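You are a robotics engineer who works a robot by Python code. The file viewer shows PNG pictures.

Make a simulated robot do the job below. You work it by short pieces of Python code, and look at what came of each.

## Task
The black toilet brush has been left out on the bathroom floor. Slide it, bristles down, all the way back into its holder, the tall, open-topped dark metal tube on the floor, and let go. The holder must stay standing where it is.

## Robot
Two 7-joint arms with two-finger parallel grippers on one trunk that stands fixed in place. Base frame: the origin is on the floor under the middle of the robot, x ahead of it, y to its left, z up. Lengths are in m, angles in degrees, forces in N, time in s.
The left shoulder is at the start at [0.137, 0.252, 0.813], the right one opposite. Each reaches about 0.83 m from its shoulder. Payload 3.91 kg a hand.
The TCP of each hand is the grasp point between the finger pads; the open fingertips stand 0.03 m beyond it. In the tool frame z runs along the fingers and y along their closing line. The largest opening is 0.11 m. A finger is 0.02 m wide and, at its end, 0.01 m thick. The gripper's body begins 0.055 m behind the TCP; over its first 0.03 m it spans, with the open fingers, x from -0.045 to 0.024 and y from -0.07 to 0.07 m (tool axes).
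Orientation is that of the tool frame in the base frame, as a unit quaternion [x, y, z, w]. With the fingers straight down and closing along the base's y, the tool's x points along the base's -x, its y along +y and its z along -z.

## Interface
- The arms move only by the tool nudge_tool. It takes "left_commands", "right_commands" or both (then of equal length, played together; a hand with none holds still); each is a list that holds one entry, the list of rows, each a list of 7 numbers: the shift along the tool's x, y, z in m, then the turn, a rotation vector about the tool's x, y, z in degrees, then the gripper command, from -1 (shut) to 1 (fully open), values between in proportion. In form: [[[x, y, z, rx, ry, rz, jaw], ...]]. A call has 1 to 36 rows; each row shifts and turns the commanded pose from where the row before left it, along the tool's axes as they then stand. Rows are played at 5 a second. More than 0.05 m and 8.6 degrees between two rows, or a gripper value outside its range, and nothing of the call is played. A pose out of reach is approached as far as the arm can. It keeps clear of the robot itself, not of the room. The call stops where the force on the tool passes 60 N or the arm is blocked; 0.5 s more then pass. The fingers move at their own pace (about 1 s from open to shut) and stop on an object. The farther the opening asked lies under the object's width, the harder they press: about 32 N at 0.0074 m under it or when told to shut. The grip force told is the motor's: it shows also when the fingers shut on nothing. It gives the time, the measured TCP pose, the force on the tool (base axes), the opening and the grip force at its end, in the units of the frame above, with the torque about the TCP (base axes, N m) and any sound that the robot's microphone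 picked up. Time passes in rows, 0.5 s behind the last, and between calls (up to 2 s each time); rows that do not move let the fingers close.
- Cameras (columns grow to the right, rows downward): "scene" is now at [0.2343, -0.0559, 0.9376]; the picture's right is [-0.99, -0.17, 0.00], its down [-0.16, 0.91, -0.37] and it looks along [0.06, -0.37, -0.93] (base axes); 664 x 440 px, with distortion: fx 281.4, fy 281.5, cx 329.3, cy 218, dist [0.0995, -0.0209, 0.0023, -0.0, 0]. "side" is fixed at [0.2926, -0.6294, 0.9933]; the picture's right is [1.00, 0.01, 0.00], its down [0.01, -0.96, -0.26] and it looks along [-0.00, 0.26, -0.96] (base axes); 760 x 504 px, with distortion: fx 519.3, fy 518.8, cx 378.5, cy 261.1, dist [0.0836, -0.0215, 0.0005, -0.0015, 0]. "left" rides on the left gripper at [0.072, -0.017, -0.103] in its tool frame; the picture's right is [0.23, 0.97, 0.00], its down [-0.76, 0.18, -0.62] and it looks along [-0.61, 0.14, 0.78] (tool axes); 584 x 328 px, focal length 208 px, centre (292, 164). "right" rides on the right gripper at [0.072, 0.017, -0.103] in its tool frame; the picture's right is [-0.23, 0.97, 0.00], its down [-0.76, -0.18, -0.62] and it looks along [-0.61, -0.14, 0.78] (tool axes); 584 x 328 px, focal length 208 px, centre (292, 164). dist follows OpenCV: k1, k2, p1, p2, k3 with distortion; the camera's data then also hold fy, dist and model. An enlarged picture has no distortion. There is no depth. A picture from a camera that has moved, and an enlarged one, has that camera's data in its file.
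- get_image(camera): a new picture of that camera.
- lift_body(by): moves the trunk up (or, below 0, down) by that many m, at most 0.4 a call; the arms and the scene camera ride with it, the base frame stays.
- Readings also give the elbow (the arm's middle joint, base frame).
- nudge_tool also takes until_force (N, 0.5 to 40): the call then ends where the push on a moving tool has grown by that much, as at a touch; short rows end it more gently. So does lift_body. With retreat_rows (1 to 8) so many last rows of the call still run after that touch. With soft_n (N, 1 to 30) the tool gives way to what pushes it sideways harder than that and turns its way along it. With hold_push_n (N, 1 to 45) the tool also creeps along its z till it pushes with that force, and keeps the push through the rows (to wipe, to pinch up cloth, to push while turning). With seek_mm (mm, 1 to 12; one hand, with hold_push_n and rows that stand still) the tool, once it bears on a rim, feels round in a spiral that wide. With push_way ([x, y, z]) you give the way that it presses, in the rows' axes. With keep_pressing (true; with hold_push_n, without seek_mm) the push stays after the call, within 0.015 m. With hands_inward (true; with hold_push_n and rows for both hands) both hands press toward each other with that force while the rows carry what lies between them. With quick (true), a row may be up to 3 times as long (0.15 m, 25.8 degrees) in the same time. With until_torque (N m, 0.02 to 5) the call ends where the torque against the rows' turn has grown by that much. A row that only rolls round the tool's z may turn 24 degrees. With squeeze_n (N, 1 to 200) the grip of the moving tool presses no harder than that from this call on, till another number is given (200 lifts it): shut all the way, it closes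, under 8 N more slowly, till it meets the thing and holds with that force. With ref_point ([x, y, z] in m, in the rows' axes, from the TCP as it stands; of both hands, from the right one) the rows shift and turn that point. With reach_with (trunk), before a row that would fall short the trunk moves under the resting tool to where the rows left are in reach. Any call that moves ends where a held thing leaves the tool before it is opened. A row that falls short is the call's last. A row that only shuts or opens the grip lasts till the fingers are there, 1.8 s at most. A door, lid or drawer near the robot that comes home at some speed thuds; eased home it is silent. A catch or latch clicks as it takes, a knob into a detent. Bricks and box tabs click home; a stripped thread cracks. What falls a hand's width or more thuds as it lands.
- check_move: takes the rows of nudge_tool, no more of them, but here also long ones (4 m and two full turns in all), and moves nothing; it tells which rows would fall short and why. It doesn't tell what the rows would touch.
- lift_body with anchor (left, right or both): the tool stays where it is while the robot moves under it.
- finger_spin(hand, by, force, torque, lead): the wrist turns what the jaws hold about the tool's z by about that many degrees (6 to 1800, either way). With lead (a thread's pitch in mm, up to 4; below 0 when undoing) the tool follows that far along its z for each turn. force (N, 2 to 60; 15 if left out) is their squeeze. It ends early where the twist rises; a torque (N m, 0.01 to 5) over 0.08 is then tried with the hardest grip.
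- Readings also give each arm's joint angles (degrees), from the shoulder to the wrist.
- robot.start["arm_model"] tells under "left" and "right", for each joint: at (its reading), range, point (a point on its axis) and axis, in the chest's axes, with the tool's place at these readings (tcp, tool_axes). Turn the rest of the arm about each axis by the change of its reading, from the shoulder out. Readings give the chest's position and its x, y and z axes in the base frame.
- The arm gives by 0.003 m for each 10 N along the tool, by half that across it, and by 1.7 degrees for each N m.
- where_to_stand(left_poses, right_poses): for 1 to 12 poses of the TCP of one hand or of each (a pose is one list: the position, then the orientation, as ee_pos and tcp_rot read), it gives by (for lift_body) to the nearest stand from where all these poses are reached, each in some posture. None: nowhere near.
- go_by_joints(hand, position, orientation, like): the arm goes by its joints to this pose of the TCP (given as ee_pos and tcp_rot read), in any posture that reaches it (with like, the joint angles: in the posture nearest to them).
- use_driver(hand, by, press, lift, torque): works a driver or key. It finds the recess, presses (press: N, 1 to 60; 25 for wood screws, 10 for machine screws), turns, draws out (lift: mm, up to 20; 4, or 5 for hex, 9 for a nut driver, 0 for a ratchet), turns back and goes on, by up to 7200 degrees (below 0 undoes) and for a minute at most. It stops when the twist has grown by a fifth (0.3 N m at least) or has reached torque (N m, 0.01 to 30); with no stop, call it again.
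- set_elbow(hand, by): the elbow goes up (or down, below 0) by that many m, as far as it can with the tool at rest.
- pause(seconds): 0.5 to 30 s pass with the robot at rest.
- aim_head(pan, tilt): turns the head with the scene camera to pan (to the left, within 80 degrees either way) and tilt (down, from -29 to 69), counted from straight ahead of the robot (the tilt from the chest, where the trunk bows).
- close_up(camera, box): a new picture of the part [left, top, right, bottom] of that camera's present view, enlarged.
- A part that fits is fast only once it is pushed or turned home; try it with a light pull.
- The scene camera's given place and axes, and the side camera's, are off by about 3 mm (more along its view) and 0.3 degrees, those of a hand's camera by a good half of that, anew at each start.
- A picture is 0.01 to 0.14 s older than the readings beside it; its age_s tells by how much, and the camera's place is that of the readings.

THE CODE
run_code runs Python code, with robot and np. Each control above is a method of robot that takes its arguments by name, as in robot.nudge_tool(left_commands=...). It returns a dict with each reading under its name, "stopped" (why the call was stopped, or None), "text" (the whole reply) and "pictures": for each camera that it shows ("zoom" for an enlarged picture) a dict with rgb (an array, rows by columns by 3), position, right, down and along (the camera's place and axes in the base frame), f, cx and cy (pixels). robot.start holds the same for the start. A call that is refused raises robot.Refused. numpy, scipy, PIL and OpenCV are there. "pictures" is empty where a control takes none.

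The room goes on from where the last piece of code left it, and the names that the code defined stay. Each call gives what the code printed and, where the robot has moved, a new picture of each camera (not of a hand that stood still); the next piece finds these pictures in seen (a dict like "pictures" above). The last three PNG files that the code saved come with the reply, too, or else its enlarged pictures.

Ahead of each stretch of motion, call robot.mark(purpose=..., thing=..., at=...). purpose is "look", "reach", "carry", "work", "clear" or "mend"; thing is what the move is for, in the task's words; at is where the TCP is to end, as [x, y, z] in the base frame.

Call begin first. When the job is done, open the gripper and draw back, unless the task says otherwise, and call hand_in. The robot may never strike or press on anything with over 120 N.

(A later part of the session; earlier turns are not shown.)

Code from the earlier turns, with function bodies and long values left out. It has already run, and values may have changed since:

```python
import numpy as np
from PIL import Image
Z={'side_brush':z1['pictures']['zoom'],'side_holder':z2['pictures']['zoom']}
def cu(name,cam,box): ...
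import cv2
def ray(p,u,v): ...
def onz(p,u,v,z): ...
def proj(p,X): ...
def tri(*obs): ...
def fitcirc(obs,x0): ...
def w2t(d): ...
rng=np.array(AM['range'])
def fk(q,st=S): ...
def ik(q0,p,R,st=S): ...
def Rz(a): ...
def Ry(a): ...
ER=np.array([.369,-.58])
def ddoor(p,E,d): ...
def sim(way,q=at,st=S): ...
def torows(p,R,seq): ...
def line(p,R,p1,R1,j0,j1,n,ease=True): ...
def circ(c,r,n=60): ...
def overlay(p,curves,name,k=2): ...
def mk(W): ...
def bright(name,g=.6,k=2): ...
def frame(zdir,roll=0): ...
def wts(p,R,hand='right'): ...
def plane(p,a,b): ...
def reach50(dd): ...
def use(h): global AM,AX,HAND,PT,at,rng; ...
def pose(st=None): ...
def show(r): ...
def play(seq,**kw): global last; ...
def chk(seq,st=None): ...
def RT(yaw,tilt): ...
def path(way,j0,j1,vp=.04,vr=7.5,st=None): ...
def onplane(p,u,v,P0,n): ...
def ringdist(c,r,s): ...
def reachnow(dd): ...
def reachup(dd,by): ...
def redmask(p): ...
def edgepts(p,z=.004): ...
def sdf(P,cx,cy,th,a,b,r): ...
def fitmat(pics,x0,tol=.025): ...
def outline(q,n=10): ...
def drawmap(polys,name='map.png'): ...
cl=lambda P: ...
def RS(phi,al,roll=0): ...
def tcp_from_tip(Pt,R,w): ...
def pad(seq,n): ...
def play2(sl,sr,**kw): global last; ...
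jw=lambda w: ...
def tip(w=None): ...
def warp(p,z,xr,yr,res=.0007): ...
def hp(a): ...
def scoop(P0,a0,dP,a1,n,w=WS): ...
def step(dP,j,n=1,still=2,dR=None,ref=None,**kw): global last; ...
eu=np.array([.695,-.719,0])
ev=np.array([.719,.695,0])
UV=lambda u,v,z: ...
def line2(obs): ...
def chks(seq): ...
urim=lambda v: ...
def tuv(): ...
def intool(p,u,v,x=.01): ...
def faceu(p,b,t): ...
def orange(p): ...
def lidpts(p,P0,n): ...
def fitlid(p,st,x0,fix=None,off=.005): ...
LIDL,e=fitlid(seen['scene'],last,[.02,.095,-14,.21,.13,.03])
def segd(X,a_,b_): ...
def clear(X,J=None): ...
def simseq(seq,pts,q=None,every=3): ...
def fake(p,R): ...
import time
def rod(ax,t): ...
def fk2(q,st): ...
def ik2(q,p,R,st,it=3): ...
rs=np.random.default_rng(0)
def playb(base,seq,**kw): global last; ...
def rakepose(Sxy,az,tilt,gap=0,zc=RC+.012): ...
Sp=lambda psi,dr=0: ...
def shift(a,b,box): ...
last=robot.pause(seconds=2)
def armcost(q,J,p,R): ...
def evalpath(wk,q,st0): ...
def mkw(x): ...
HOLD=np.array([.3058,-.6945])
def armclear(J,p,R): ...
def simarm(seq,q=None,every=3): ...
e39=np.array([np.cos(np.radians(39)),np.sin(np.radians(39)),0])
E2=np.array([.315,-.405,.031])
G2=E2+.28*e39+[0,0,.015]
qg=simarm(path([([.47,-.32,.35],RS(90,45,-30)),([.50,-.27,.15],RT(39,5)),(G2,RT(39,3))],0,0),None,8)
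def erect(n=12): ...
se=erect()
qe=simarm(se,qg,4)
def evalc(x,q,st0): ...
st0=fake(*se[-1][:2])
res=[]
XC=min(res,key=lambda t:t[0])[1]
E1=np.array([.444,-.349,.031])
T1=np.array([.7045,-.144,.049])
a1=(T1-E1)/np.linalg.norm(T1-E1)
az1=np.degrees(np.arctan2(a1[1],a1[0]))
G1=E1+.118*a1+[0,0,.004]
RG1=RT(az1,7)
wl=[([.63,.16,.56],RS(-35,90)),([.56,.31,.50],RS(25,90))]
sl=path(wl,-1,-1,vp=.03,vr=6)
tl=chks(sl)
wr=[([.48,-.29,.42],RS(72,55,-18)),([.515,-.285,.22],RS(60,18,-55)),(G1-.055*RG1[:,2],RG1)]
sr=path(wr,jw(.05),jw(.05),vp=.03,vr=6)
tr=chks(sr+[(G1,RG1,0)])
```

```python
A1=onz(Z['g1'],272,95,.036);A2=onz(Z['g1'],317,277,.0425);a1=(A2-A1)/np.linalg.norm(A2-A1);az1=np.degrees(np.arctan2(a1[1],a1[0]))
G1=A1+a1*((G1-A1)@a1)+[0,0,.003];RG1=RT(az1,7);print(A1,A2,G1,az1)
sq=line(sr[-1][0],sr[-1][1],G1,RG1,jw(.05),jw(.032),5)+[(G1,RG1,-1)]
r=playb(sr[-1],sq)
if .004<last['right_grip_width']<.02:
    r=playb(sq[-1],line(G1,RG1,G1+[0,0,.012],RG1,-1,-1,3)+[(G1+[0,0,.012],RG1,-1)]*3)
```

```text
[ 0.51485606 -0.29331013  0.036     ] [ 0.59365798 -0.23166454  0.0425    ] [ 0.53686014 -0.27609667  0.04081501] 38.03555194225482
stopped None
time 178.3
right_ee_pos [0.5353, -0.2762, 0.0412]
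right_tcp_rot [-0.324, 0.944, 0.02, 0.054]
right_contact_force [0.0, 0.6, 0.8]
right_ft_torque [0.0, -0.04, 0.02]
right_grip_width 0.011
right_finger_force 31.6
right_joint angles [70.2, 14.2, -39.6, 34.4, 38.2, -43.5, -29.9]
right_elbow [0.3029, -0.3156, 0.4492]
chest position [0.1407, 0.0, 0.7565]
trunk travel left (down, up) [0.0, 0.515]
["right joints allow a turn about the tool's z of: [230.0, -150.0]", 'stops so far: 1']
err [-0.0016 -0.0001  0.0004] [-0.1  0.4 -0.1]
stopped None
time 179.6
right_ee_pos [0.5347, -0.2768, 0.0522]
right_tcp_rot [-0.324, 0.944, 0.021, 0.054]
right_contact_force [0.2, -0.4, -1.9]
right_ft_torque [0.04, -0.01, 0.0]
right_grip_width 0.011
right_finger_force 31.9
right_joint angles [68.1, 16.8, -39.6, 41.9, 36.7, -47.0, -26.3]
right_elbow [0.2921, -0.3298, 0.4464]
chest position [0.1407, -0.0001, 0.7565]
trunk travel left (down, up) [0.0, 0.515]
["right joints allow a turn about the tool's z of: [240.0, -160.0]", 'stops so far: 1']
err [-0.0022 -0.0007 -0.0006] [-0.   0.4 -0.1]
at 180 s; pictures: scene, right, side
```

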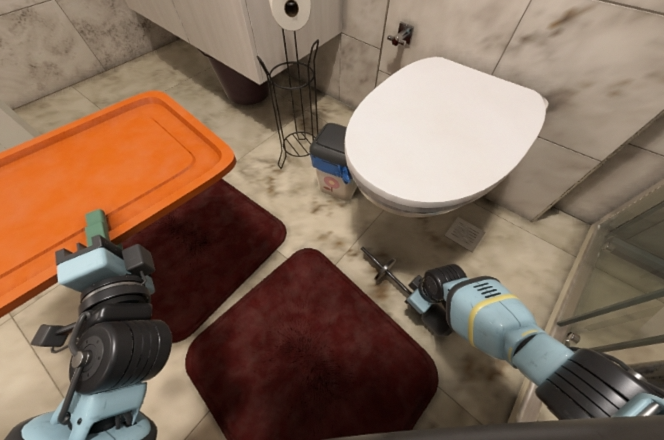

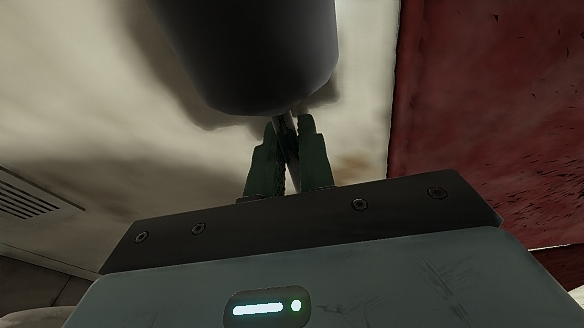

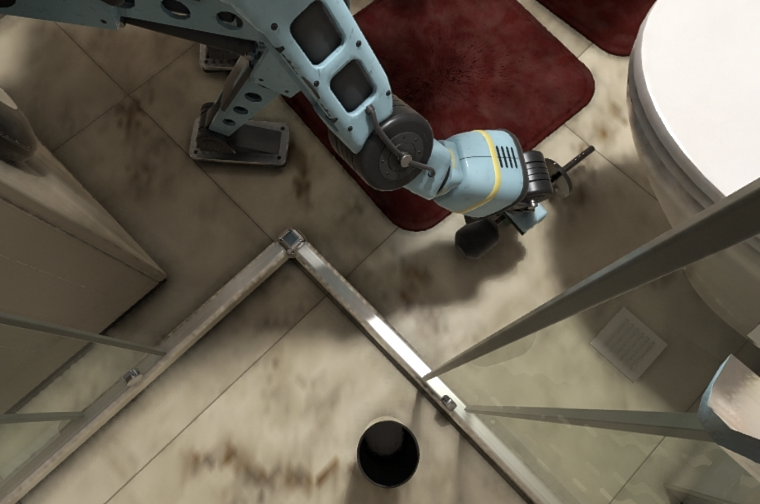

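```python
G1b=np.array([.401,-.335,G1[2]]);b=(G1+[0,0,.012],RG1)
sq=path([(.5*(G1+G1b)+[0,0,.013],RG1),(G1b+[.01,.004,.009],RG1),(G1b+[0,0,-.0005],RG1)],-1,-1,vp=.018,st=fake(*b));sq+=[sq[-1]]*2
simarm(sq,None,4);r=playb(b,sq)
if not r['stopped']:
    b=sq[-1];G2=G1b+(.282-.118)*a1;G2[2]=.046;RG2=RT(az1,3.2)
    sq=[(b[0],b[1],jw(.02))]*2+[(b[0],b[1],jw(.04))]+path([(b[0]+[.012,.01,.06],RG1),(G1b+.075*a1+[0,0,.095],RT(az1,5)),(G2-.02*a1+[0,0,.09],RG2),(G2+[0,0,.05],RG2)],jw(.04),jw(.045),vp=.025,st=fake(b[0],b[1]))
    t=chks(sq+[(G2,RG2,0)]);print(t)
    if t.startswith('every'):r=playb(b,sq);cu('g2','right',[190,10,400,200])
```

```text
3 [ 0.49 -0.3   0.05] [ 60  23 -39  55  35 -48 -23] elb [ 0.24 -0.37  0.44] {'Rdoor': 0.17, 'Ldoor': 0.308, 'washer': 0.252, 'body': 0.125, 'holder': 0.272}
7 [ 0.43 -0.32  0.06] [ 49  31 -38  68  35 -47 -19] elb [ 0.19 -0.41  0.45] {'Rdoor': 0.151, 'Ldoor': 0.24, 'washer': 0.232, 'body': 0.135, 'holder': 0.238}
11 [ 0.4  -0.34  0.04] [ 47  31 -38  66  35 -43 -20] elb [ 0.17 -0.41  0.45] {'Rdoor': 0.149, 'Ldoor': 0.227, 'washer': 0.223, 'body': 0.134, 'holder': 0.229}
12 [ 0.4  -0.34  0.04] [ 47  31 -38  66  35 -43 -20] elb [ 0.17 -0.41  0.45] {'Rdoor': 0.149, 'Ldoor': 0.227, 'washer': 0.223, 'body': 0.134, 'holder': 0.229}
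stopped None
time 182.3
right_ee_pos [0.3995, -0.3354, 0.041]
right_tcp_rot [-0.323, 0.945, 0.021, 0.054]
right_contact_force [0.5, -0.6, -0.6]
right_ft_torque [0.02, 0.0, -0.02]
right_grip_width 0.011
right_finger_force 32.0
right_joint angles [46.2, 31.3, -37.1, 66.3, 34.8, -43.4, -19.8]
right_elbow [0.17, -0.4104, 0.4481]
chest position [0.1407, -0.0001, 0.7565]
trunk travel left (down, up) [0.0, 0.515]
["right joints allow a turn about the tool's z of: [200.0, -260.0]", 'stops so far: 1']
err [-0.0015 -0.0004  0.0007] [-0.   0.5 -0.3]
every row is in reach
stopped None
time 186.6
right_ee_pos [0.5284, -0.2331, 0.0956]
right_tcp_rot [-0.325, 0.945, 0.01, 0.025]
right_contact_force [0.3, -0.4, -0.2]
right_ft_torque [0.01, -0.01, -0.01]
right_grip_width 0.0433
right_finger_force 0.0
right_joint angles [65.0, 18.5, -40.8, 59.8, 28.9, -61.5, -13.7]
right_elbow [0.2726, -0.3403, 0.4445]
chest position [0.1407, 0.0, 0.7567]
trunk travel left (down, up) [0.0, 0.515]
["right joints allow a turn about the tool's z of: [230.0, -180.0]", 'stops so far: 1']
err [-0.0015  0.0011 -0.0004] [ 0.   0.2 -0.1]
g2 {'position': array([ 0.4579, -0.2683,  0.196 ]), 'right': array([-0.417 ,  0.9089,  0.0126]), 'down': array([0.6834, 0.3044, 0.6636]), 'along': array([ 0.5993,  0.2853, -0.748 ]), 'f': 360.0, 'cx': 286.8, 'cy': 265.9, 'age_s': 0.037, 'rgb': (328, 584, 3)}
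at 187 s; pictures: scene, right, side, g2.png
```

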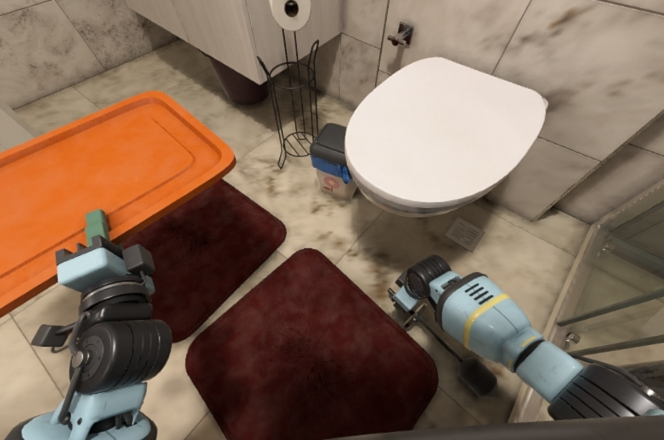

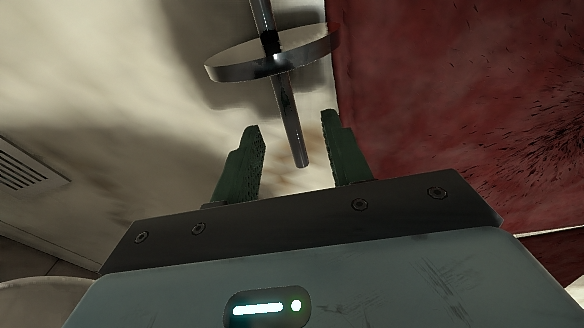

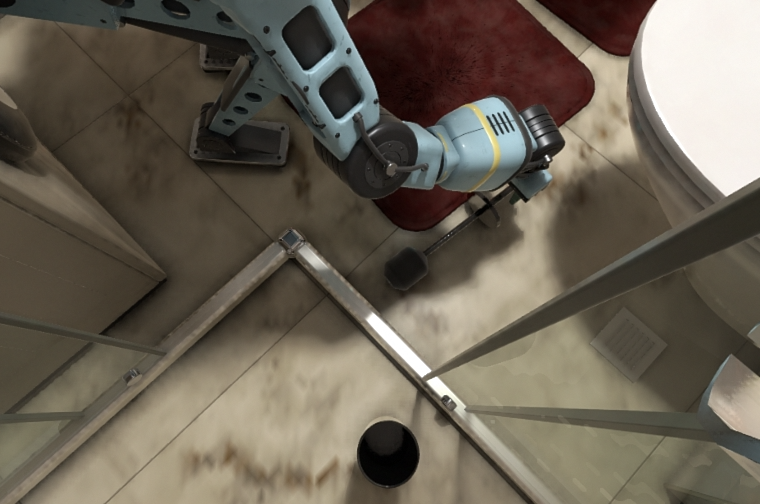

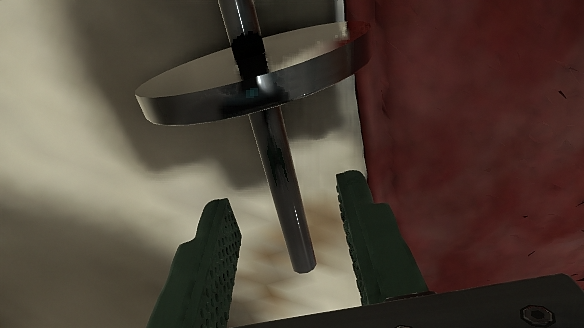

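```python
cu('g2b','right',[190,10,400,200]);dif=np.abs(cv2.GaussianBlur(Z['g2b']['rgb'],(5,5),0).astype(float)-cv2.GaussianBlur(Z['g2']['rgb'],(5,5),0))[130:270,240:330].mean();print('change',dif)
A0=onz(Z['g2'],238,10,.042);A1=onz(Z['g2'],266,120,.045);A2=onz(Z['g2'],304,264,.049);a2=(A2-A0)/np.linalg.norm(A2-A0);az2=np.degrees(np.arctan2(a2[1],a2[0]));print(A0,A1,A2,az2)
G2=A2-.054*a2-[0,0,.0005];RG2=RT(az2,3.0);print(G2)
b=sq[-1]
if dif<4:
    robot.mark(purpose='reach',thing='black toilet brush',at=G2.tolist())
    sq=line(b[0],b[1],G2+[.0012,-.0006,0],RG2,jw(.045),jw(.032),4);sq+=[(sq[-1][0],RG2,-1)]
    r=playb(b,sq);cu('g3','right',[190,10,400,200])
```

```text
g2b {'position': array([ 0.4579, -0.2683,  0.196 ]), 'right': array([-0.417 ,  0.9089,  0.0126]), 'down': array([0.6834, 0.3044, 0.6636]), 'along': array([ 0.5993,  0.2853, -0.748 ]), 'f': 360.0, 'cx': 286.8, 'cy': 265.9, 'age_s': 0.037, 'rgb': (328, 584, 3)}
change 2.3705555555555557
[ 0.47933956 -0.27514431  0.042     ] [ 0.50930211 -0.25206458  0.045     ] [ 0.57061558 -0.20426162  0.049     ] 37.83202771884144
[ 0.52804374 -0.23732185  0.04523515]
stopped None
time 188.5
right_ee_pos [0.5273, -0.2378, 0.0464]
right_tcp_rot [-0.324, 0.946, 0.007, 0.023]
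right_contact_force [0.6, 0.3, -0.2]
right_ft_torque [0.02, 0.0, -0.03]
right_grip_width 0.0128
right_finger_force 31.9
right_joint angles [69.5, 11.5, -40.9, 38.5, 30.2, -49.6, -20.6]
right_elbow [0.2987, -0.299, 0.4431]
chest position [0.1407, -0.0001, 0.7567]
trunk travel left (down, up) [0.0, 0.515]
["right joints allow a turn about the tool's z of: [220.0, -160.0]", 'stops so far: 1']
err [-0.0019  0.0001  0.0012] [-0.2  0.1 -0. ]
g3 {'position': array([ 0.4559, -0.2703,  0.1469]), 'right': array([-0.4167,  0.9089,  0.0103]), 'down': array([0.6853, 0.3067, 0.6606]), 'along': array([ 0.5974,  0.2823, -0.7506]), 'f': 360.0, 'cx': 286.8, 'cy': 265.9, 'age_s': 0.03, 'rgb': (328, 584, 3)}
at 189 s; pictures: scene, right, side, g2b.png, g3.png
```

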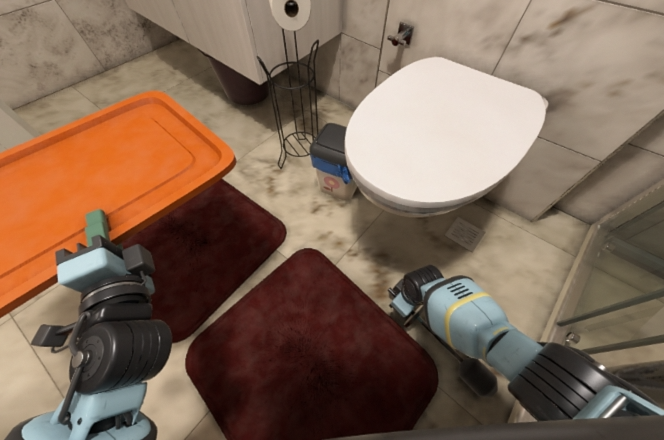

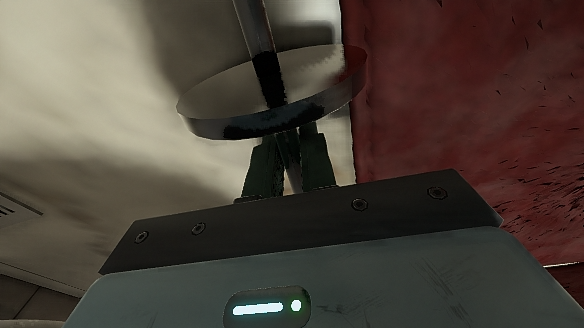

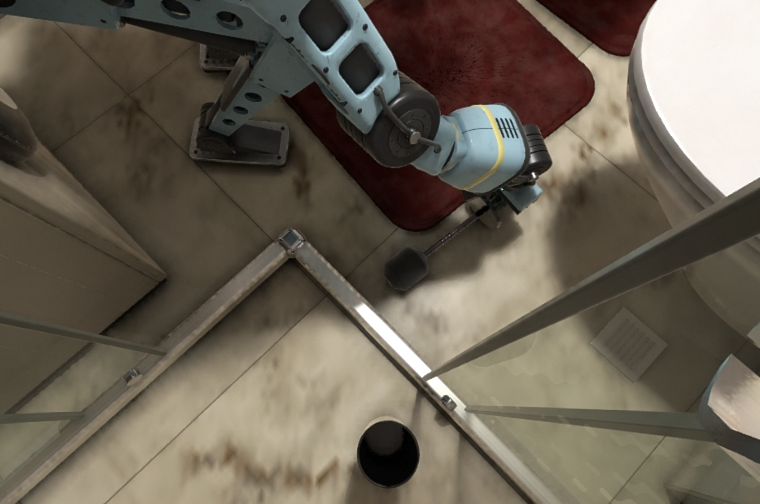

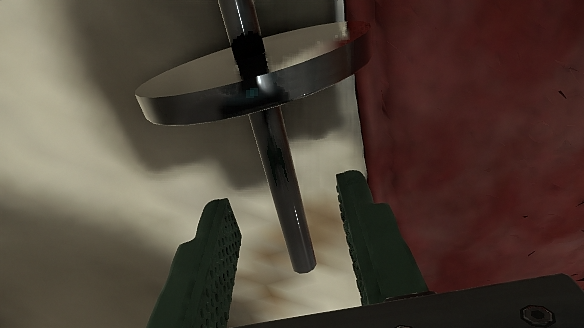

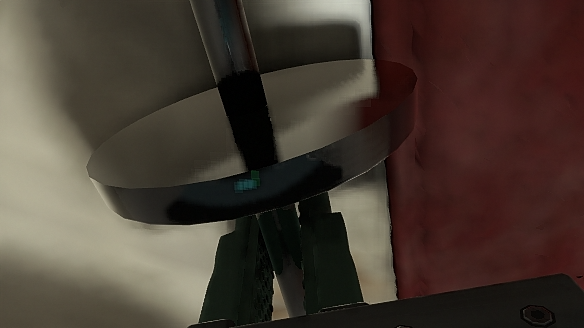

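```python
b=sq[-1];LB=.2775;Rb=b[1];Eb=b[0]+LB*Rb[:,0];print(Eb)
def erect2(n):
    out=[];i=np.arange(n);w=np.minimum(1,np.minimum(i+1,n-i)/3.)
    for t in np.cumsum(w)/w.sum():
        an=3+87*t;R=RT(az2+4*t,an);c_,s_=np.cos(np.radians(an)),np.sin(np.radians(an))
        zE=-min(s*s_-r_*c_ for s,r_ in [(0,.016),(.018,.032)])+.001+.005*t*t
        out.append((np.r_[Eb[:2]+t*np.array([.015,.012]),zE]-LB*R[:,0],R,-1))
    return out
se=erect2(20);qe=simarm(se,None,2);t=chks(se);print(t)
if t.startswith('every'):
    robot.mark(purpose='carry',thing='black toilet brush',at=[.3058,-.6945,.288])
    r=playb(b,se);cu('g4','right',[190,10,400,200])
```

```text
[ 0.3103712  -0.40789284  0.03071192]
1 [ 0.53 -0.24  0.07] [ 64  17 -40  53  31 -51 -19] elb [ 0.27 -0.33  0.44] {'Rdoor': 0.206, 'Ldoor': 0.325, 'washer': 0.262, 'body': 0.106, 'holder': 0.322}
3 [ 0.52 -0.24  0.11] [ 56  25 -37  72  33 -49 -17] elb [ 0.22 -0.38  0.44] {'Rdoor': 0.183, 'Ldoor': 0.287, 'washer': 0.245, 'body': 0.116, 'holder': 0.29}
5 [ 0.51 -0.25  0.15] [ 48  32 -33  85  37 -43 -17] elb [ 0.18 -0.41  0.45] {'Rdoor': 0.16, 'Ldoor': 0.234, 'washer': 0.231, 'body': 0.13, 'holder': 0.266}
7 [ 0.49 -0.26  0.18] [ 41  39 -30  94  44 -33 -20] elb [ 0.15 -0.45  0.47] {'Rdoor': 0.145, 'Ldoor': 0.187, 'washer': 0.203, 'body': 0.144, 'holder': 0.247}
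9 [ 0.46 -0.28  0.21] [ 34  48 -31  99  56 -18 -26] elb [ 0.13 -0.49  0.51] {'Rdoor': 0.128, 'Ldoor': 0.152, 'washer': 0.19, 'body': 0.138, 'holder': 0.232}
11 [ 0.44 -0.3   0.24] [ 45  65 -58 101  70  11 -27] elb [ 0.16 -0.54  0.58] {'Rdoor': 0.105, 'Ldoor': 0.183, 'washer': 0.216, 'body': 0.136, 'holder': 0.21}
13 [ 0.41 -0.33  0.26] [ 48  70 -69 100  57  31 -14] elb [ 0.17 -0.56  0.6 ] {'Rdoor': 0.103, 'Ldoor': 0.186, 'washer': 0.216, 'body': 0.144, 'holder': 0.191}
15 [ 0.38 -0.35  0.28] [ 45  72 -73  94  50  50  -8] elb [ 0.16 -0.56  0.61] {'Rdoor': 0.11, 'Ldoor': 0.178, 'washer': 0.213, 'body': 0.159, 'holder': 0.161}
17 [ 0.34 -0.38  0.28] [ 42  70 -74  85  45  68  -4] elb [ 0.15 -0.55  0.6 ] {'Rdoor': 0.101, 'Ldoor': 0.168, 'washer': 0.21, 'body': 0.181, 'holder': 0.136}
19 [ 0.33 -0.4   0.28] [ 40  68 -75  79  43  77  -2] elb [ 0.14 -0.55  0.59] {'Rdoor': 0.099, 'Ldoor': 0.163, 'washer': 0.206, 'body': 0.194, 'holder': 0.127}
every row is in reach
stopped None
time 193.0
right_ee_pos [0.3243, -0.3952, 0.285]
right_tcp_rot [-0.252, 0.661, 0.251, 0.66]
right_contact_force [-0.7, 0.1, -0.5]
right_ft_torque [0.0, 0.0, 0.02]
right_grip_width 0.0128
right_finger_force 32.2
right_joint angles [34.6, 67.2, -66.7, 79.3, 40.4, 75.3, -1.1]
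right_elbow [0.1335, -0.5491, 0.5874]
chest position [0.1407, -0.0001, 0.7567]
trunk travel left (down, up) [0.0, 0.515]
["right joints allow a turn about the tool's z of: [180.0, -230.0]", 'stops so far: 1']
err [-0.0011  0.0007  0.0015] [-0.1  0.  -0.1]
g4 {'position': array([ 0.237 , -0.4504,  0.2132]), 'right': array([-0.6481,  0.7269,  0.2268]), 'down': array([-0.3445, -0.5456,  0.764 ]), 'along': array([0.6792, 0.4171, 0.604 ]), 'f': 360.0, 'cx': 286.8, 'cy': 265.9, 'age_s': 0.032, 'rgb': (328, 584, 3)}
at 193 s; pictures: scene, right, side, g4.png
```

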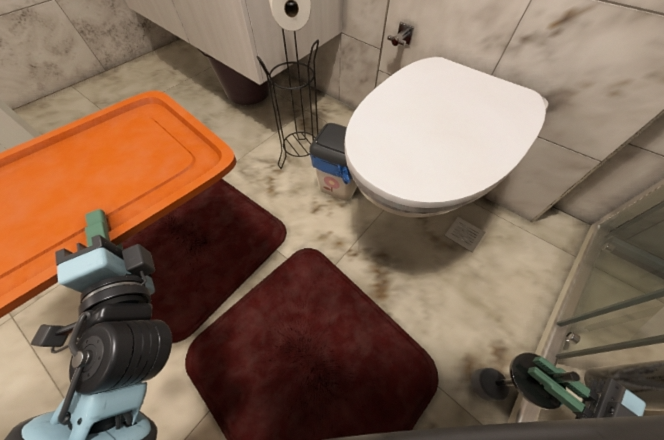

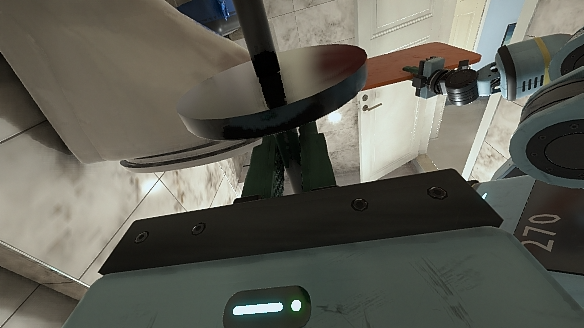

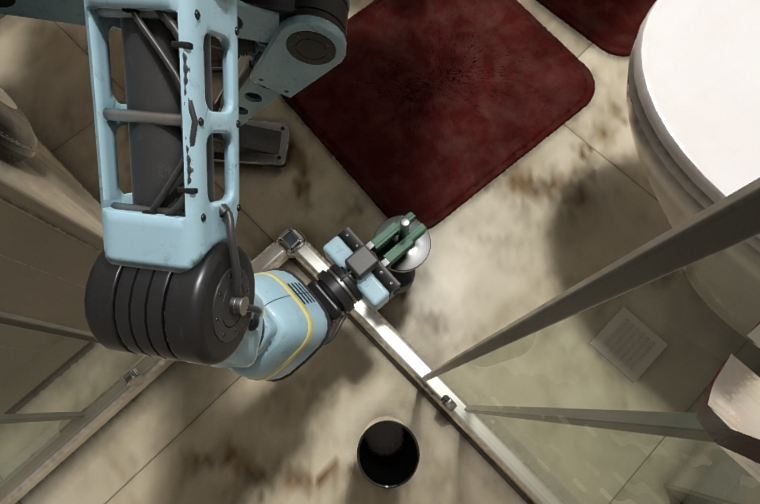

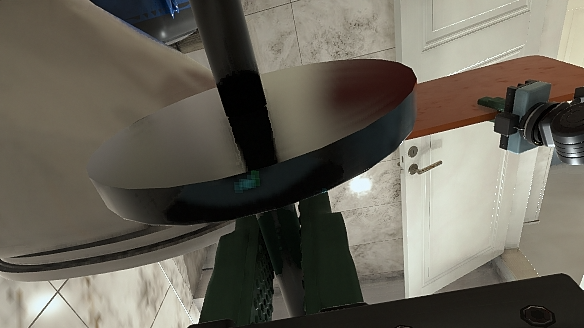

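```python
robot.mark(purpose='look',thing='holder',at=last['right_ee_pos'])
last=robot.aim_head(pan=-50,tilt=55)
p_,R_=pose();ax_=R_[:,0]
def brushcurves(p,R,off=np.zeros(3),axis=None):
    axis=R[:,0] if axis is None else axis;Eb=p+off+LB*axis
    return [circ(Eb-s*axis,r_,28) for s,r_ in [(.018,.032),(.066,.032),(.2356,.0435)]]+[np.linspace(Eb,Eb-.331*axis,18)]
cu('u1','side',[350,190,460,310]);overlay(Z['u1'],brushcurves(p_,R_),'o1.png',1)
sc_=robot.get_image(camera='scene')['pictures']['scene'];uv=proj(sc_,[p_+.12*ax_])[0];cu('u2','scene',[int(uv[0]-70),int(uv[1]-55),int(uv[0]+70),int(uv[1]+55)]);overlay(Z['u2'],brushcurves(p_,R_),'o2.png',2)
overlay(Z['h7'],[circ([.3058,-.6945,.2358],.0427),circ([.3058,-.6945,0],.0427)],'o3.png',2)
Image.open('o1.png').save('o1b.png');Image.open('o2.png').save('o2b.png')
```

```text
u1 {'position': array([ 0.2926, -0.6294,  0.9933]), 'right': array([1.    , 0.0059, 0.    ]), 'down': array([ 0.0057, -0.9649, -0.2625]), 'along': array([-0.0015,  0.2625, -0.9649]), 'f': 2183.7, 'cx': 268.6, 'cy': 298.6, 'age_s': 0.12, 'rgb': (505, 760, 3)}
u2 {'position': array([ 0.292 , -0.0551,  0.8789]), 'right': array([-7.656e-01, -6.433e-01,  2.000e-04]), 'down': array([-0.5275,  0.6277, -0.5725]), 'along': array([ 0.3682, -0.4384, -0.8199]), 'f': 1148.5, 'cx': 38.1, 'cy': -51.2, 'age_s': 0.048, 'rgb': (441, 664, 3)}
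at 194 s; pictures: scene, side, o3.png, o1b.png, o2b.png
```

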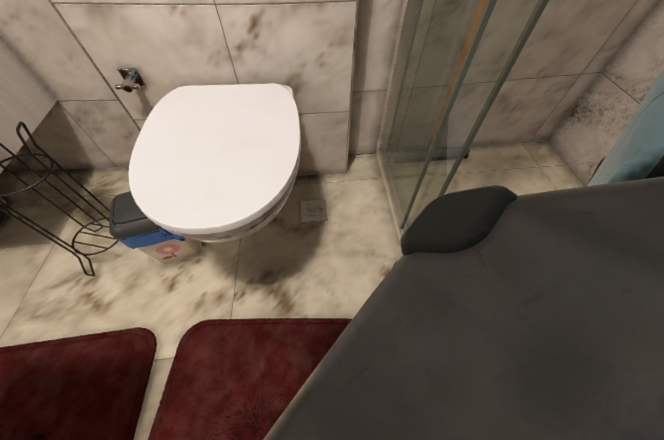

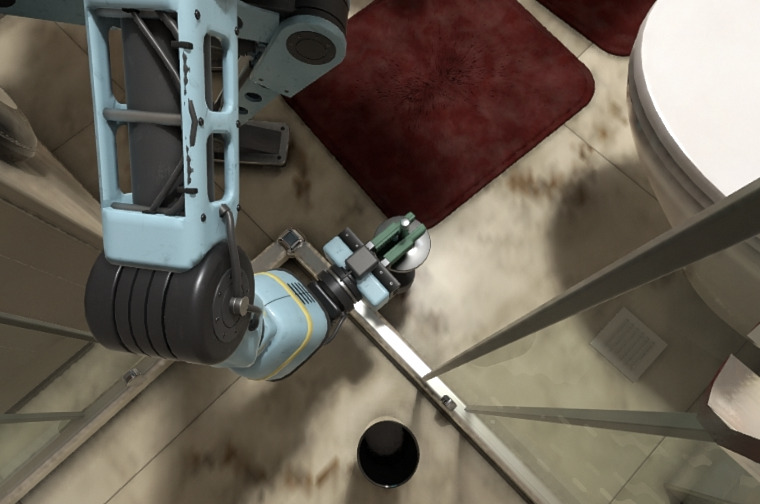

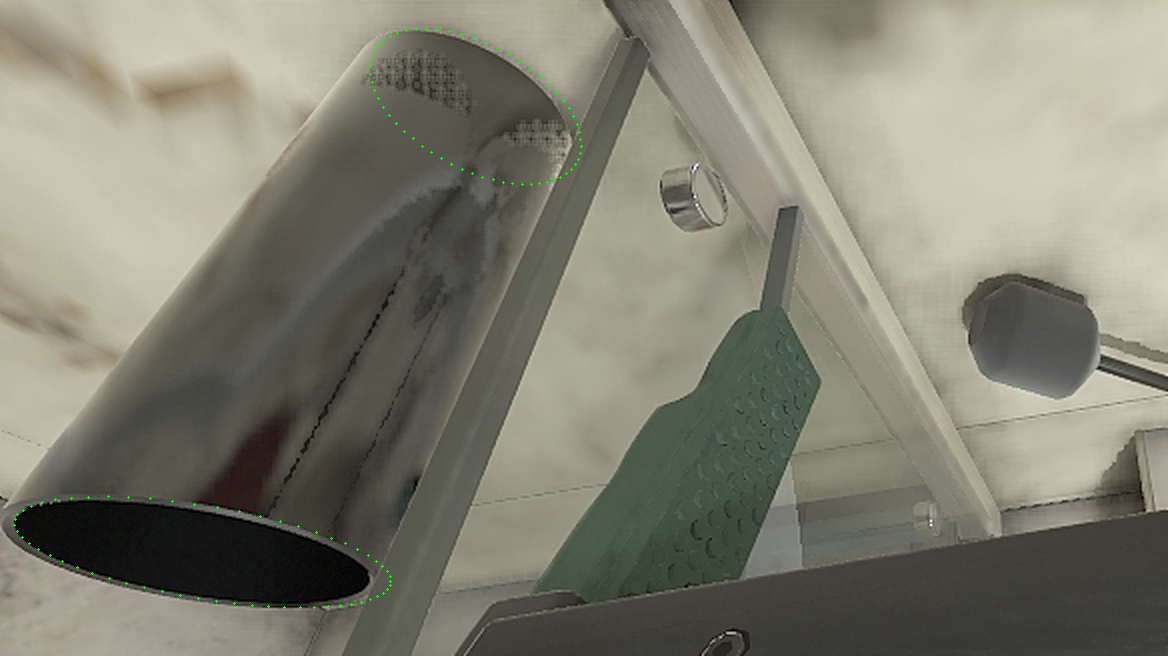

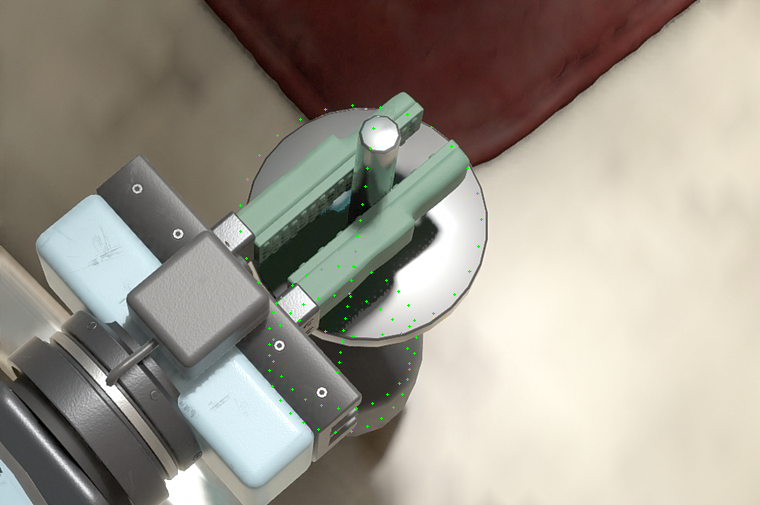

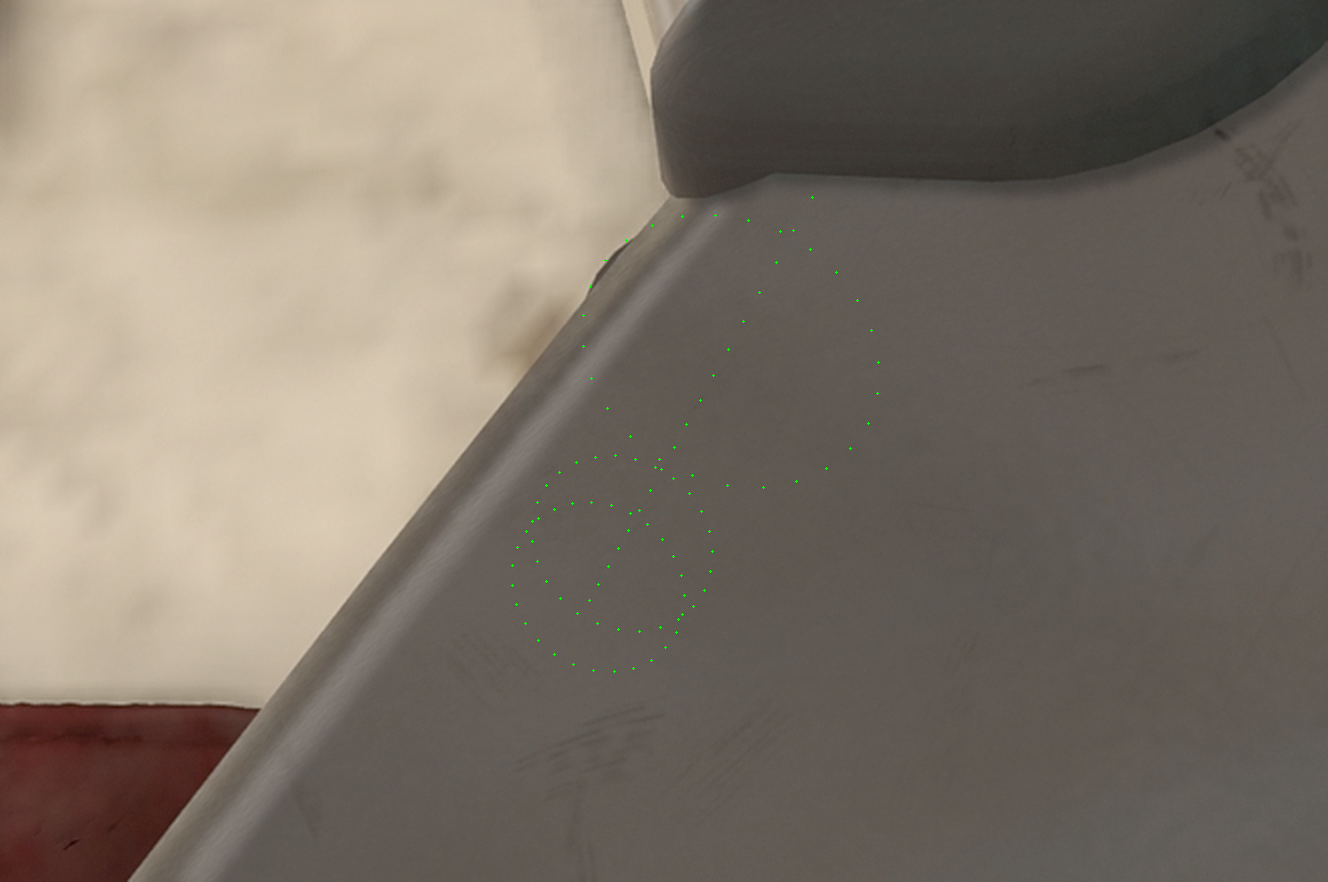

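```python
last=robot.aim_head(pan=-16,tilt=50)
HOLD=np.array([.3032,-.6932]);qe=np.array(last['right_joint angles']);st0=fake(*se[-1][:2]);res=[]
for x in (np.array([[.32,-.41,.42,48],[.265,-.53,.535,18],[.262,-.62,.548,-5],[0,0,0,-18]]),XC.copy()):
    best=evalc(x,qe,st0)[0];print('start',best);t0=time.time()
    while time.time()-t0<15:
        y=x+rs.normal(size=x.shape)*[.008,.008,.008,4]*(rs.random(x.shape)<.3);c=evalc(y,qe,st0)[0]
        if c<best:best,x=c,y
    print(best,np.round(x,3).tolist());res.append((best,x));simarm(evalc(x,qe,st0)[1],qe,3)
```

```text
start 9.489119383702079
1.4860638914458697 [[0.345, -0.376, 0.419, 63.756], [0.279, -0.504, 0.591, 28.109], [0.255, -0.603, 0.548, -6.619], [0.04, -0.061, -0.012, -21.556]]
2 [ 0.34 -0.38  0.36] [ 40  80 -67  93  31  71   6] elb [ 0.15 -0.57  0.65] {'Rdoor': 0.087, 'Ldoor': 0.176, 'washer': 0.211, 'body': 0.197, 'holder': 0.128}
5 [ 0.34 -0.39  0.47] [ 42 100 -67 109  31  74   9] elb [ 0.17 -0.58  0.77] {'Rdoor': 0.065, 'Ldoor': 0.192, 'washer': 0.216, 'body': 0.252, 'holder': 0.197}
8 [ 0.31 -0.46  0.57] [ 41 119 -83 118  47  90   0] elb [ 0.17 -0.56  0.87] {'Rdoor': 0.067, 'Ldoor': 0.189, 'washer': 0.218, 'body': 0.261, 'holder': 0.291}
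11 [ 0.26 -0.53  0.58] [  44  120 -102  119   68  103   -4] elb [ 0.16 -0.56  0.88] {'Rdoor': 0.106, 'Ldoor': 0.117, 'washer': 0.212, 'body': 0.259, 'holder': 0.334}
14 [ 0.26 -0.63  0.54] [  49  112 -105  114   95  102    0] elb [ 0.14 -0.57  0.84] {'Rdoor': 0.106, 'Ldoor': 0.113, 'washer': 0.208, 'body': 0.261, 'holder': 0.291}
17 [ 0.3  -0.69  0.54] [ 53 112 -98 108 109  91   5] elb [ 0.14 -0.57  0.84] {'Rdoor': 0.082, 'Ldoor': 0.156, 'washer': 0.207, 'body': 0.261, 'holder': 0.257}
20 [ 0.3  -0.69  0.38] [  53   86 -101   84  112   94    4] elb [ 0.15 -0.58  0.69] {'Rdoor': 0.082, 'Ldoor': 0.159, 'washer': 0.211, 'body': 0.261, 'holder': 0.128}
23 [ 0.24 -0.67  0.3 ] [  44   69 -103   66  117  103    8] elb [ 0.14 -0.55  0.6 ] {'Rdoor': 0.133, 'Ldoor': 0.101, 'washer': 0.203, 'body': 0.246, 'holder': 0.137}
start 1.6215598079911537
1.5026209442263907 [[0.329, -0.386, 0.528, 64.608], [0.258, -0.548, 0.576, 12.302], [0.261, -0.624, 0.539, -1.908], [-0.006, 0.009, 0.112, -16.594]]
2 [ 0.33 -0.38  0.36] [ 36  80 -66  96  37  71   0] elb [ 0.15 -0.58  0.66] {'Rdoor': 0.095, 'Ldoor': 0.172, 'washer': 0.21, 'body': 0.193, 'holder': 0.143}
5 [ 0.34 -0.37  0.48] [ 40 100 -64 112  29  71  10] elb [ 0.17 -0.58  0.77] {'Rdoor': 0.064, 'Ldoor': 0.195, 'washer': 0.217, 'body': 0.238, 'holder': 0.21}
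8 [ 0.3  -0.43  0.57] [ 41 119 -81 121  44  88   0] elb [ 0.17 -0.56  0.88] {'Rdoor': 0.079, 'Ldoor': 0.194, 'washer': 0.219, 'body': 0.261, 'holder': 0.296}
11 [ 0.27 -0.52  0.58] [  44  120 -100  120   64  102   -5] elb [ 0.16 -0.55  0.88] {'Rdoor': 0.105, 'Ldoor': 0.123, 'washer': 0.214, 'body': 0.259, 'holder': 0.333}
14 [ 0.26 -0.63  0.54] [  48  111 -104  108   88  103    4] elb [ 0.15 -0.57  0.83] {'Rdoor': 0.111, 'Ldoor': 0.117, 'washer': 0.209, 'body': 0.262, 'holder': 0.286}
17 [ 0.3  -0.69  0.54] [ 51 111 -98 104 104  92   8] elb [ 0.14 -0.57  0.84] {'Rdoor': 0.087, 'Ldoor': 0.156, 'washer': 0.208, 'body': 0.262, 'holder': 0.257}
20 [ 0.3  -0.69  0.38] [  52   86 -100   81  108   94    7] elb [ 0.15 -0.58  0.69] {'Rdoor': 0.087, 'Ldoor': 0.159, 'washer': 0.21, 'body': 0.26, 'holder': 0.128}
23 [ 0.24 -0.67  0.3 ] [  42   68 -102   61  114  103   12] elb [ 0.13 -0.55  0.59] {'Rdoor': 0.14, 'Ldoor': 0.1, 'washer': 0.2, 'body': 0.244, 'holder': 0.137}
at 196 s; pictures: scene, side
```

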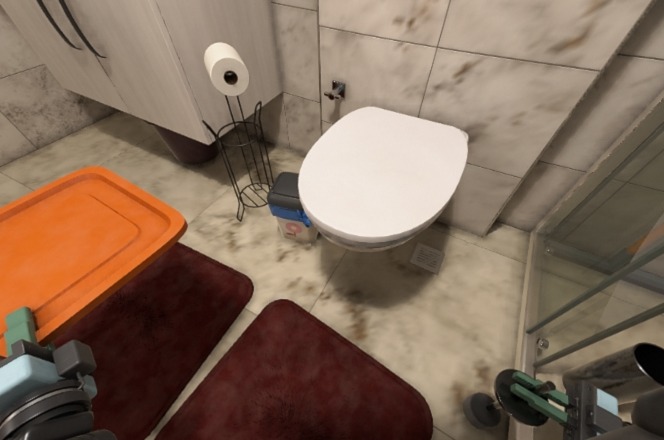

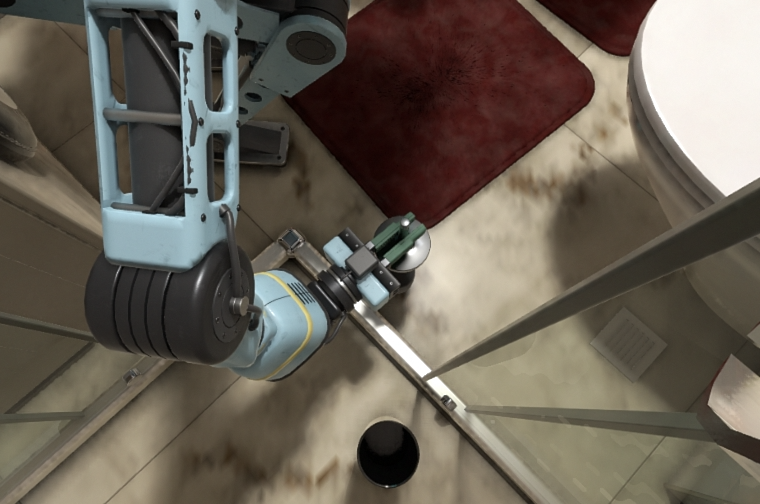

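```python
import inspect
use('right')
W=res[0][1]
way=[(w[:3],RT(w[3],90)) for w in W[:3]]+[(np.r_[HOLD[:2],0.535],RT(W[3][3],90))]
sc_=path(way,-1,-1,vp=.03,vr=6.5,st=fake(se[-1][0],se[-1][1]))
print(len(sc_));print(chks(sc_))
q=simarm(sc_,None,2)
dn=line(sc_[-1][0],sc_[-1][1],np.r_[HOLD[:2],0.287],sc_[-1][1],-1,-1,12)
q2=simarm(dn,q,2)
for c in ['scene','side']:
    Z['now_'+c]=robot.get_image(camera=c)['pictures'][c];Image.fromarray(Z['now_'+c]['rgb']).save('now_'+c+'.png')
```

```text
24
every row is in reach
1 [ 0.33 -0.39  0.31] [ 37  72 -67  85  37  73   1] elb [ 0.14 -0.56  0.61] {'Rdoor': 0.095, 'Ldoor': 0.161, 'washer': 0.206, 'body': 0.191, 'holder': 0.122}
3 [ 0.34 -0.38  0.37] [ 41  81 -67  95  29  70   7] elb [ 0.16 -0.58  0.66] {'Rdoor': 0.084, 'Ldoor': 0.179, 'washer': 0.212, 'body': 0.199, 'holder': 0.132}
5 [ 0.34 -0.38  0.43] [ 42  91 -66 103  26  71  11] elb [ 0.16 -0.59  0.72] {'Rdoor': 0.061, 'Ldoor': 0.188, 'washer': 0.214, 'body': 0.223, 'holder': 0.164}
7 [ 0.34 -0.4   0.48] [ 41 102 -69 110  32  76   8] elb [ 0.17 -0.58  0.78] {'Rdoor': 0.065, 'Ldoor': 0.193, 'washer': 0.216, 'body': 0.26, 'holder': 0.205}
9 [ 0.32 -0.43  0.53] [ 41 112 -76 115  41  83   3] elb [ 0.17 -0.57  0.84] {'Rdoor': 0.063, 'Ldoor': 0.194, 'washer': 0.217, 'body': 0.264, 'holder': 0.252}
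11 [ 0.3  -0.47  0.57] [ 42 119 -86 118  50  92  -1] elb [ 0.17 -0.56  0.88] {'Rdoor': 0.07, 'Ldoor': 0.18, 'washer': 0.217, 'body': 0.261, 'holder': 0.3}
13 [ 0.28 -0.5   0.59] [ 43 122 -95 119  58  99  -2] elb [ 0.16 -0.55  0.89] {'Rdoor': 0.088, 'Ldoor': 0.145, 'washer': 0.216, 'body': 0.259, 'holder': 0.328}
15 [ 0.26 -0.53  0.59] [  44  120 -102  119   68  103   -4] elb [ 0.16 -0.55  0.88] {'Rdoor': 0.108, 'Ldoor': 0.115, 'washer': 0.211, 'body': 0.259, 'holder': 0.336}
17 [ 0.25 -0.57  0.57] [  46  116 -106  118   79  106   -4] elb [ 0.15 -0.56  0.86] {'Rdoor': 0.119, 'Ldoor': 0.096, 'washer': 0.196, 'body': 0.26, 'holder': 0.325}
19 [ 0.26 -0.62  0.54] [  49  113 -106  115   93  103   -1] elb [ 0.14 -0.57  0.84] {'Rdoor': 0.11, 'Ldoor': 0.108, 'washer': 0.206, 'body': 0.261, 'holder': 0.296}
21 [ 0.29 -0.67  0.54] [  52  112 -101  110  104   95    3] elb [ 0.14 -0.57  0.84] {'Rdoor': 0.089, 'Ldoor': 0.139, 'washer': 0.207, 'body': 0.261, 'holder': 0.268}
23 [ 0.3  -0.69  0.54] [ 53 112 -98 108 109  91   5] elb [ 0.14 -0.57  0.84] {'Rdoor': 0.082, 'Ldoor': 0.155, 'washer': 0.207, 'body': 0.261, 'holder': 0.257}
1 [ 0.3  -0.69  0.52] [ 53 109 -98 106 109  91   4] elb [ 0.14 -0.58  0.82] {'Rdoor': 0.082, 'Ldoor': 0.156, 'washer': 0.207, 'body': 0.262, 'holder': 0.24}
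3 [ 0.3  -0.69  0.47] [ 53 101 -99  99 110  93   3] elb [ 0.15 -0.58  0.78] {'Rdoor': 0.082, 'Ldoor': 0.158, 'washer': 0.208, 'body': 0.264, 'holder': 0.199}
5 [ 0.3  -0.69  0.41] [  53   91 -100   89  112   94    3] elb [ 0.15 -0.59  0.72] {'Rdoor': 0.082, 'Ldoor': 0.159, 'washer': 0.21, 'body': 0.262, 'holder': 0.149}
7 [ 0.3  -0.69  0.35] [  52   80 -101   77  114   94    5] elb [ 0.16 -0.57  0.65] {'Rdoor': 0.082, 'Ldoor': 0.159, 'washer': 0.212, 'body': 0.257, 'holder': 0.104}
9 [ 0.3  -0.69  0.31] [  51   71 -101   64  116   93    9] elb [ 0.16 -0.56  0.61] {'Rdoor': 0.082, 'Ldoor': 0.158, 'washer': 0.213, 'body': 0.25, 'holder': 0.076}
11 [ 0.3  -0.69  0.29] [  51   67 -101   59  116   92   10] elb [ 0.16 -0.55  0.58] {'Rdoor': 0.082, 'Ldoor': 0.158, 'washer': 0.214, 'body': 0.246, 'holder': 0.067}
at 196 s; pictures: scene, side, now_scene.png, now_side.png
```

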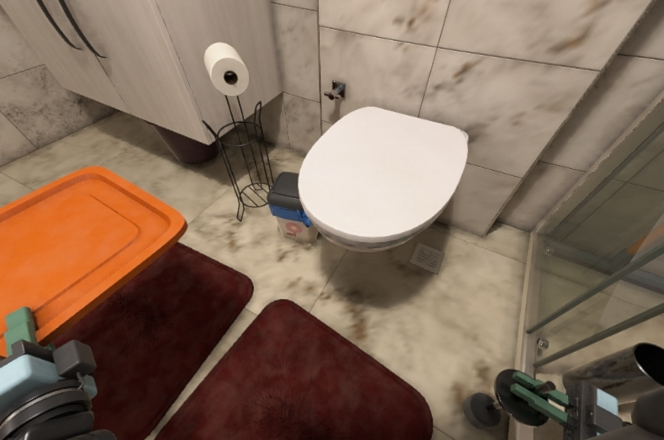

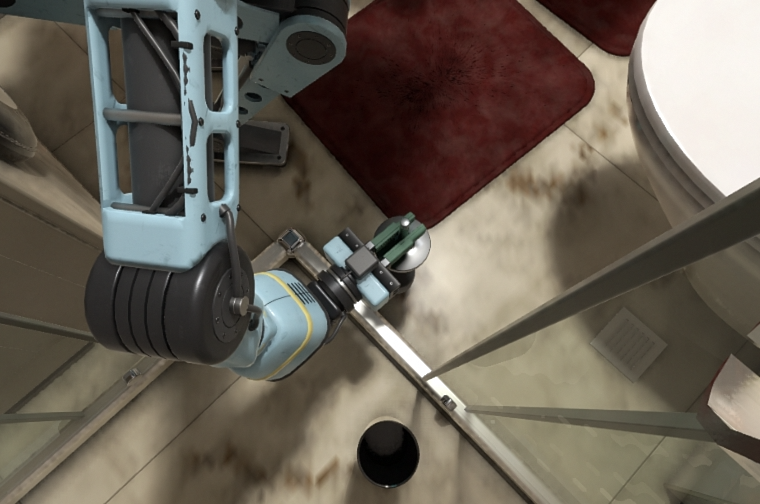

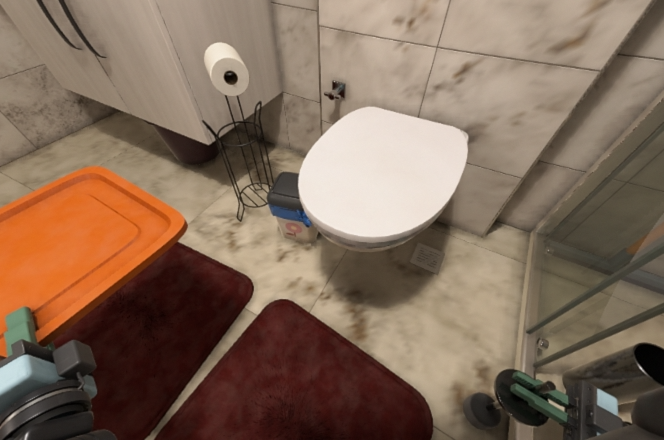

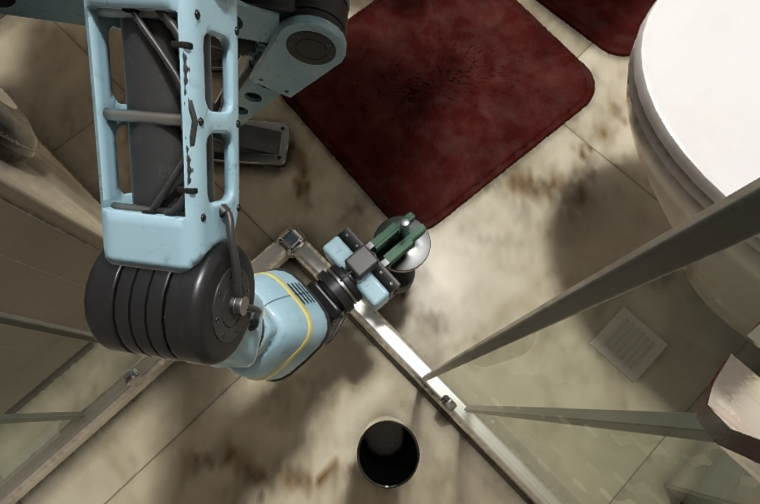

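```python
print(rng)
for i,(p,R,j) in enumerate(sc_):
    b=p+LB*R[:,0]
    print(i,np.round(p,3),'bottom z %.3f'%b[2],'d holder %.3f'%np.linalg.norm(b[:2]-HOLD[:2]),'d door %.3f'%np.linalg.norm(b[:2]-[.373,-.588]),'az %.0f'%np.degrees(np.arctan2(R[1,2],R[0,2])))
print(res[1][1],res[0][0],res[1][0])
```

```text
[[ -66.  170.]
 [ -23.  147.]
 [-147.  147.]
 [   2.  144.]
 [-164.  164.]
 [-115.  115.]
 [-172.  172.]]
0 [ 0.328 -0.393  0.293] bottom z 0.015 d holder 0.301 d door 0.200 az 43
1 [ 0.332 -0.387  0.311] bottom z 0.034 d holder 0.307 d door 0.205 az 47
2 [ 0.338 -0.38   0.34 ] bottom z 0.062 d holder 0.315 d door 0.211 az 53
3 [ 0.343 -0.375  0.369] bottom z 0.091 d holder 0.320 d door 0.215 az 58
4 [ 0.345 -0.374  0.399] bottom z 0.121 d holder 0.322 d door 0.216 az 62
5 [ 0.344 -0.378  0.428] bottom z 0.151 d holder 0.318 d door 0.212 az 64
6 [ 0.341 -0.386  0.457] bottom z 0.179 d holder 0.309 d door 0.204 az 64
7 [ 0.336 -0.398  0.484] bottom z 0.206 d holder 0.297 d door 0.194 az 62
8 [ 0.329 -0.412  0.509] bottom z 0.232 d holder 0.282 d door 0.181 az 59
9 [ 0.32  -0.428  0.533] bottom z 0.255 d holder 0.265 d door 0.168 az 54
10 [ 0.311 -0.447  0.554] bottom z 0.276 d holder 0.246 d door 0.154 az 48
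11 [ 0.3   -0.466  0.572] bottom z 0.294 d holder 0.227 d door 0.142 az 42
12 [ 0.29  -0.485  0.584] bottom z 0.306 d holder 0.209 d door 0.132 az 36
13 [ 0.28  -0.502  0.59 ] bottom z 0.313 d holder 0.193 d door 0.127 az 29
14 [ 0.271 -0.518  0.591] bottom z 0.313 d holder 0.178 d door 0.124 az 23
15 [ 0.262 -0.534  0.587] bottom z 0.309 d holder 0.165 d door 0.123 az 16
16 [ 0.255 -0.55   0.578] bottom z 0.300 d holder 0.151 d door 0.124 az 10
17 [ 0.251 -0.567  0.566] bottom z 0.289 d holder 0.136 d door 0.124 az 3
18 [ 0.252 -0.589  0.554] bottom z 0.276 d holder 0.116 d door 0.121 az -3
19 [ 0.26  -0.615  0.544] bottom z 0.266 d holder 0.089 d door 0.116 az -9
20 [ 0.273 -0.642  0.539] bottom z 0.261 d holder 0.060 d door 0.114 az -14
21 [ 0.288 -0.668  0.536] bottom z 0.259 d holder 0.030 d door 0.117 az -18
22 [ 0.298 -0.685  0.535] bottom z 0.258 d holder 0.010 d door 0.122 az -20
23 [ 0.303 -0.693  0.535] bottom z 0.258 d holder 0.000 d door 0.126 az -22
[[ 3.29185925e-01 -3.86270230e-01  5.28192994e-01  6.46076430e+01]
 [ 2.58292454e-01 -5.48331117e-01  5.75925924e-01  1.23019099e+01]
 [ 2.60864811e-01 -6.24079362e-01  5.39326118e-01 -1.90836961e+00]
 [-5.70155449e-03  9.26528839e-03  1.11610364e-01 -1.65942112e+01]] 1.4860638914458697 1.5026209442263907
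at 196 s; pictures: none, as the robot has not moved
```

```python
robot.mark(purpose='carry',thing='toilet brush',at=[float(HOLD[0]),float(HOLD[1]),0.535])
r=playb(se[-1],sc_)
```

```text
stopped None
time 201.1
right_ee_pos [0.3024, -0.6924, 0.5353]
right_tcp_rot [0.134, 0.695, -0.134, 0.694]
right_contact_force [-0.3, 0.4, -1.3]
right_ft_torque [-0.02, 0.03, 0.0]
right_grip_width 0.0128
right_finger_force 32.4
right_joint angles [58.9, 112.6, -101.9, 108.1, 107.1, 88.4, 3.8]
right_elbow [0.13, -0.5696, 0.8372]
chest position [0.1407, -0.0001, 0.7567]
trunk travel left (down, up) [0.0, 0.515]
["right joints allow a turn about the tool's z of: [170.0, -180.0]", 'stops so far: 1']
err [-0.0008  0.0008  0.0003] [ 0.   0.1 -0.3]
at 201 s; pictures: scene, right, side
```

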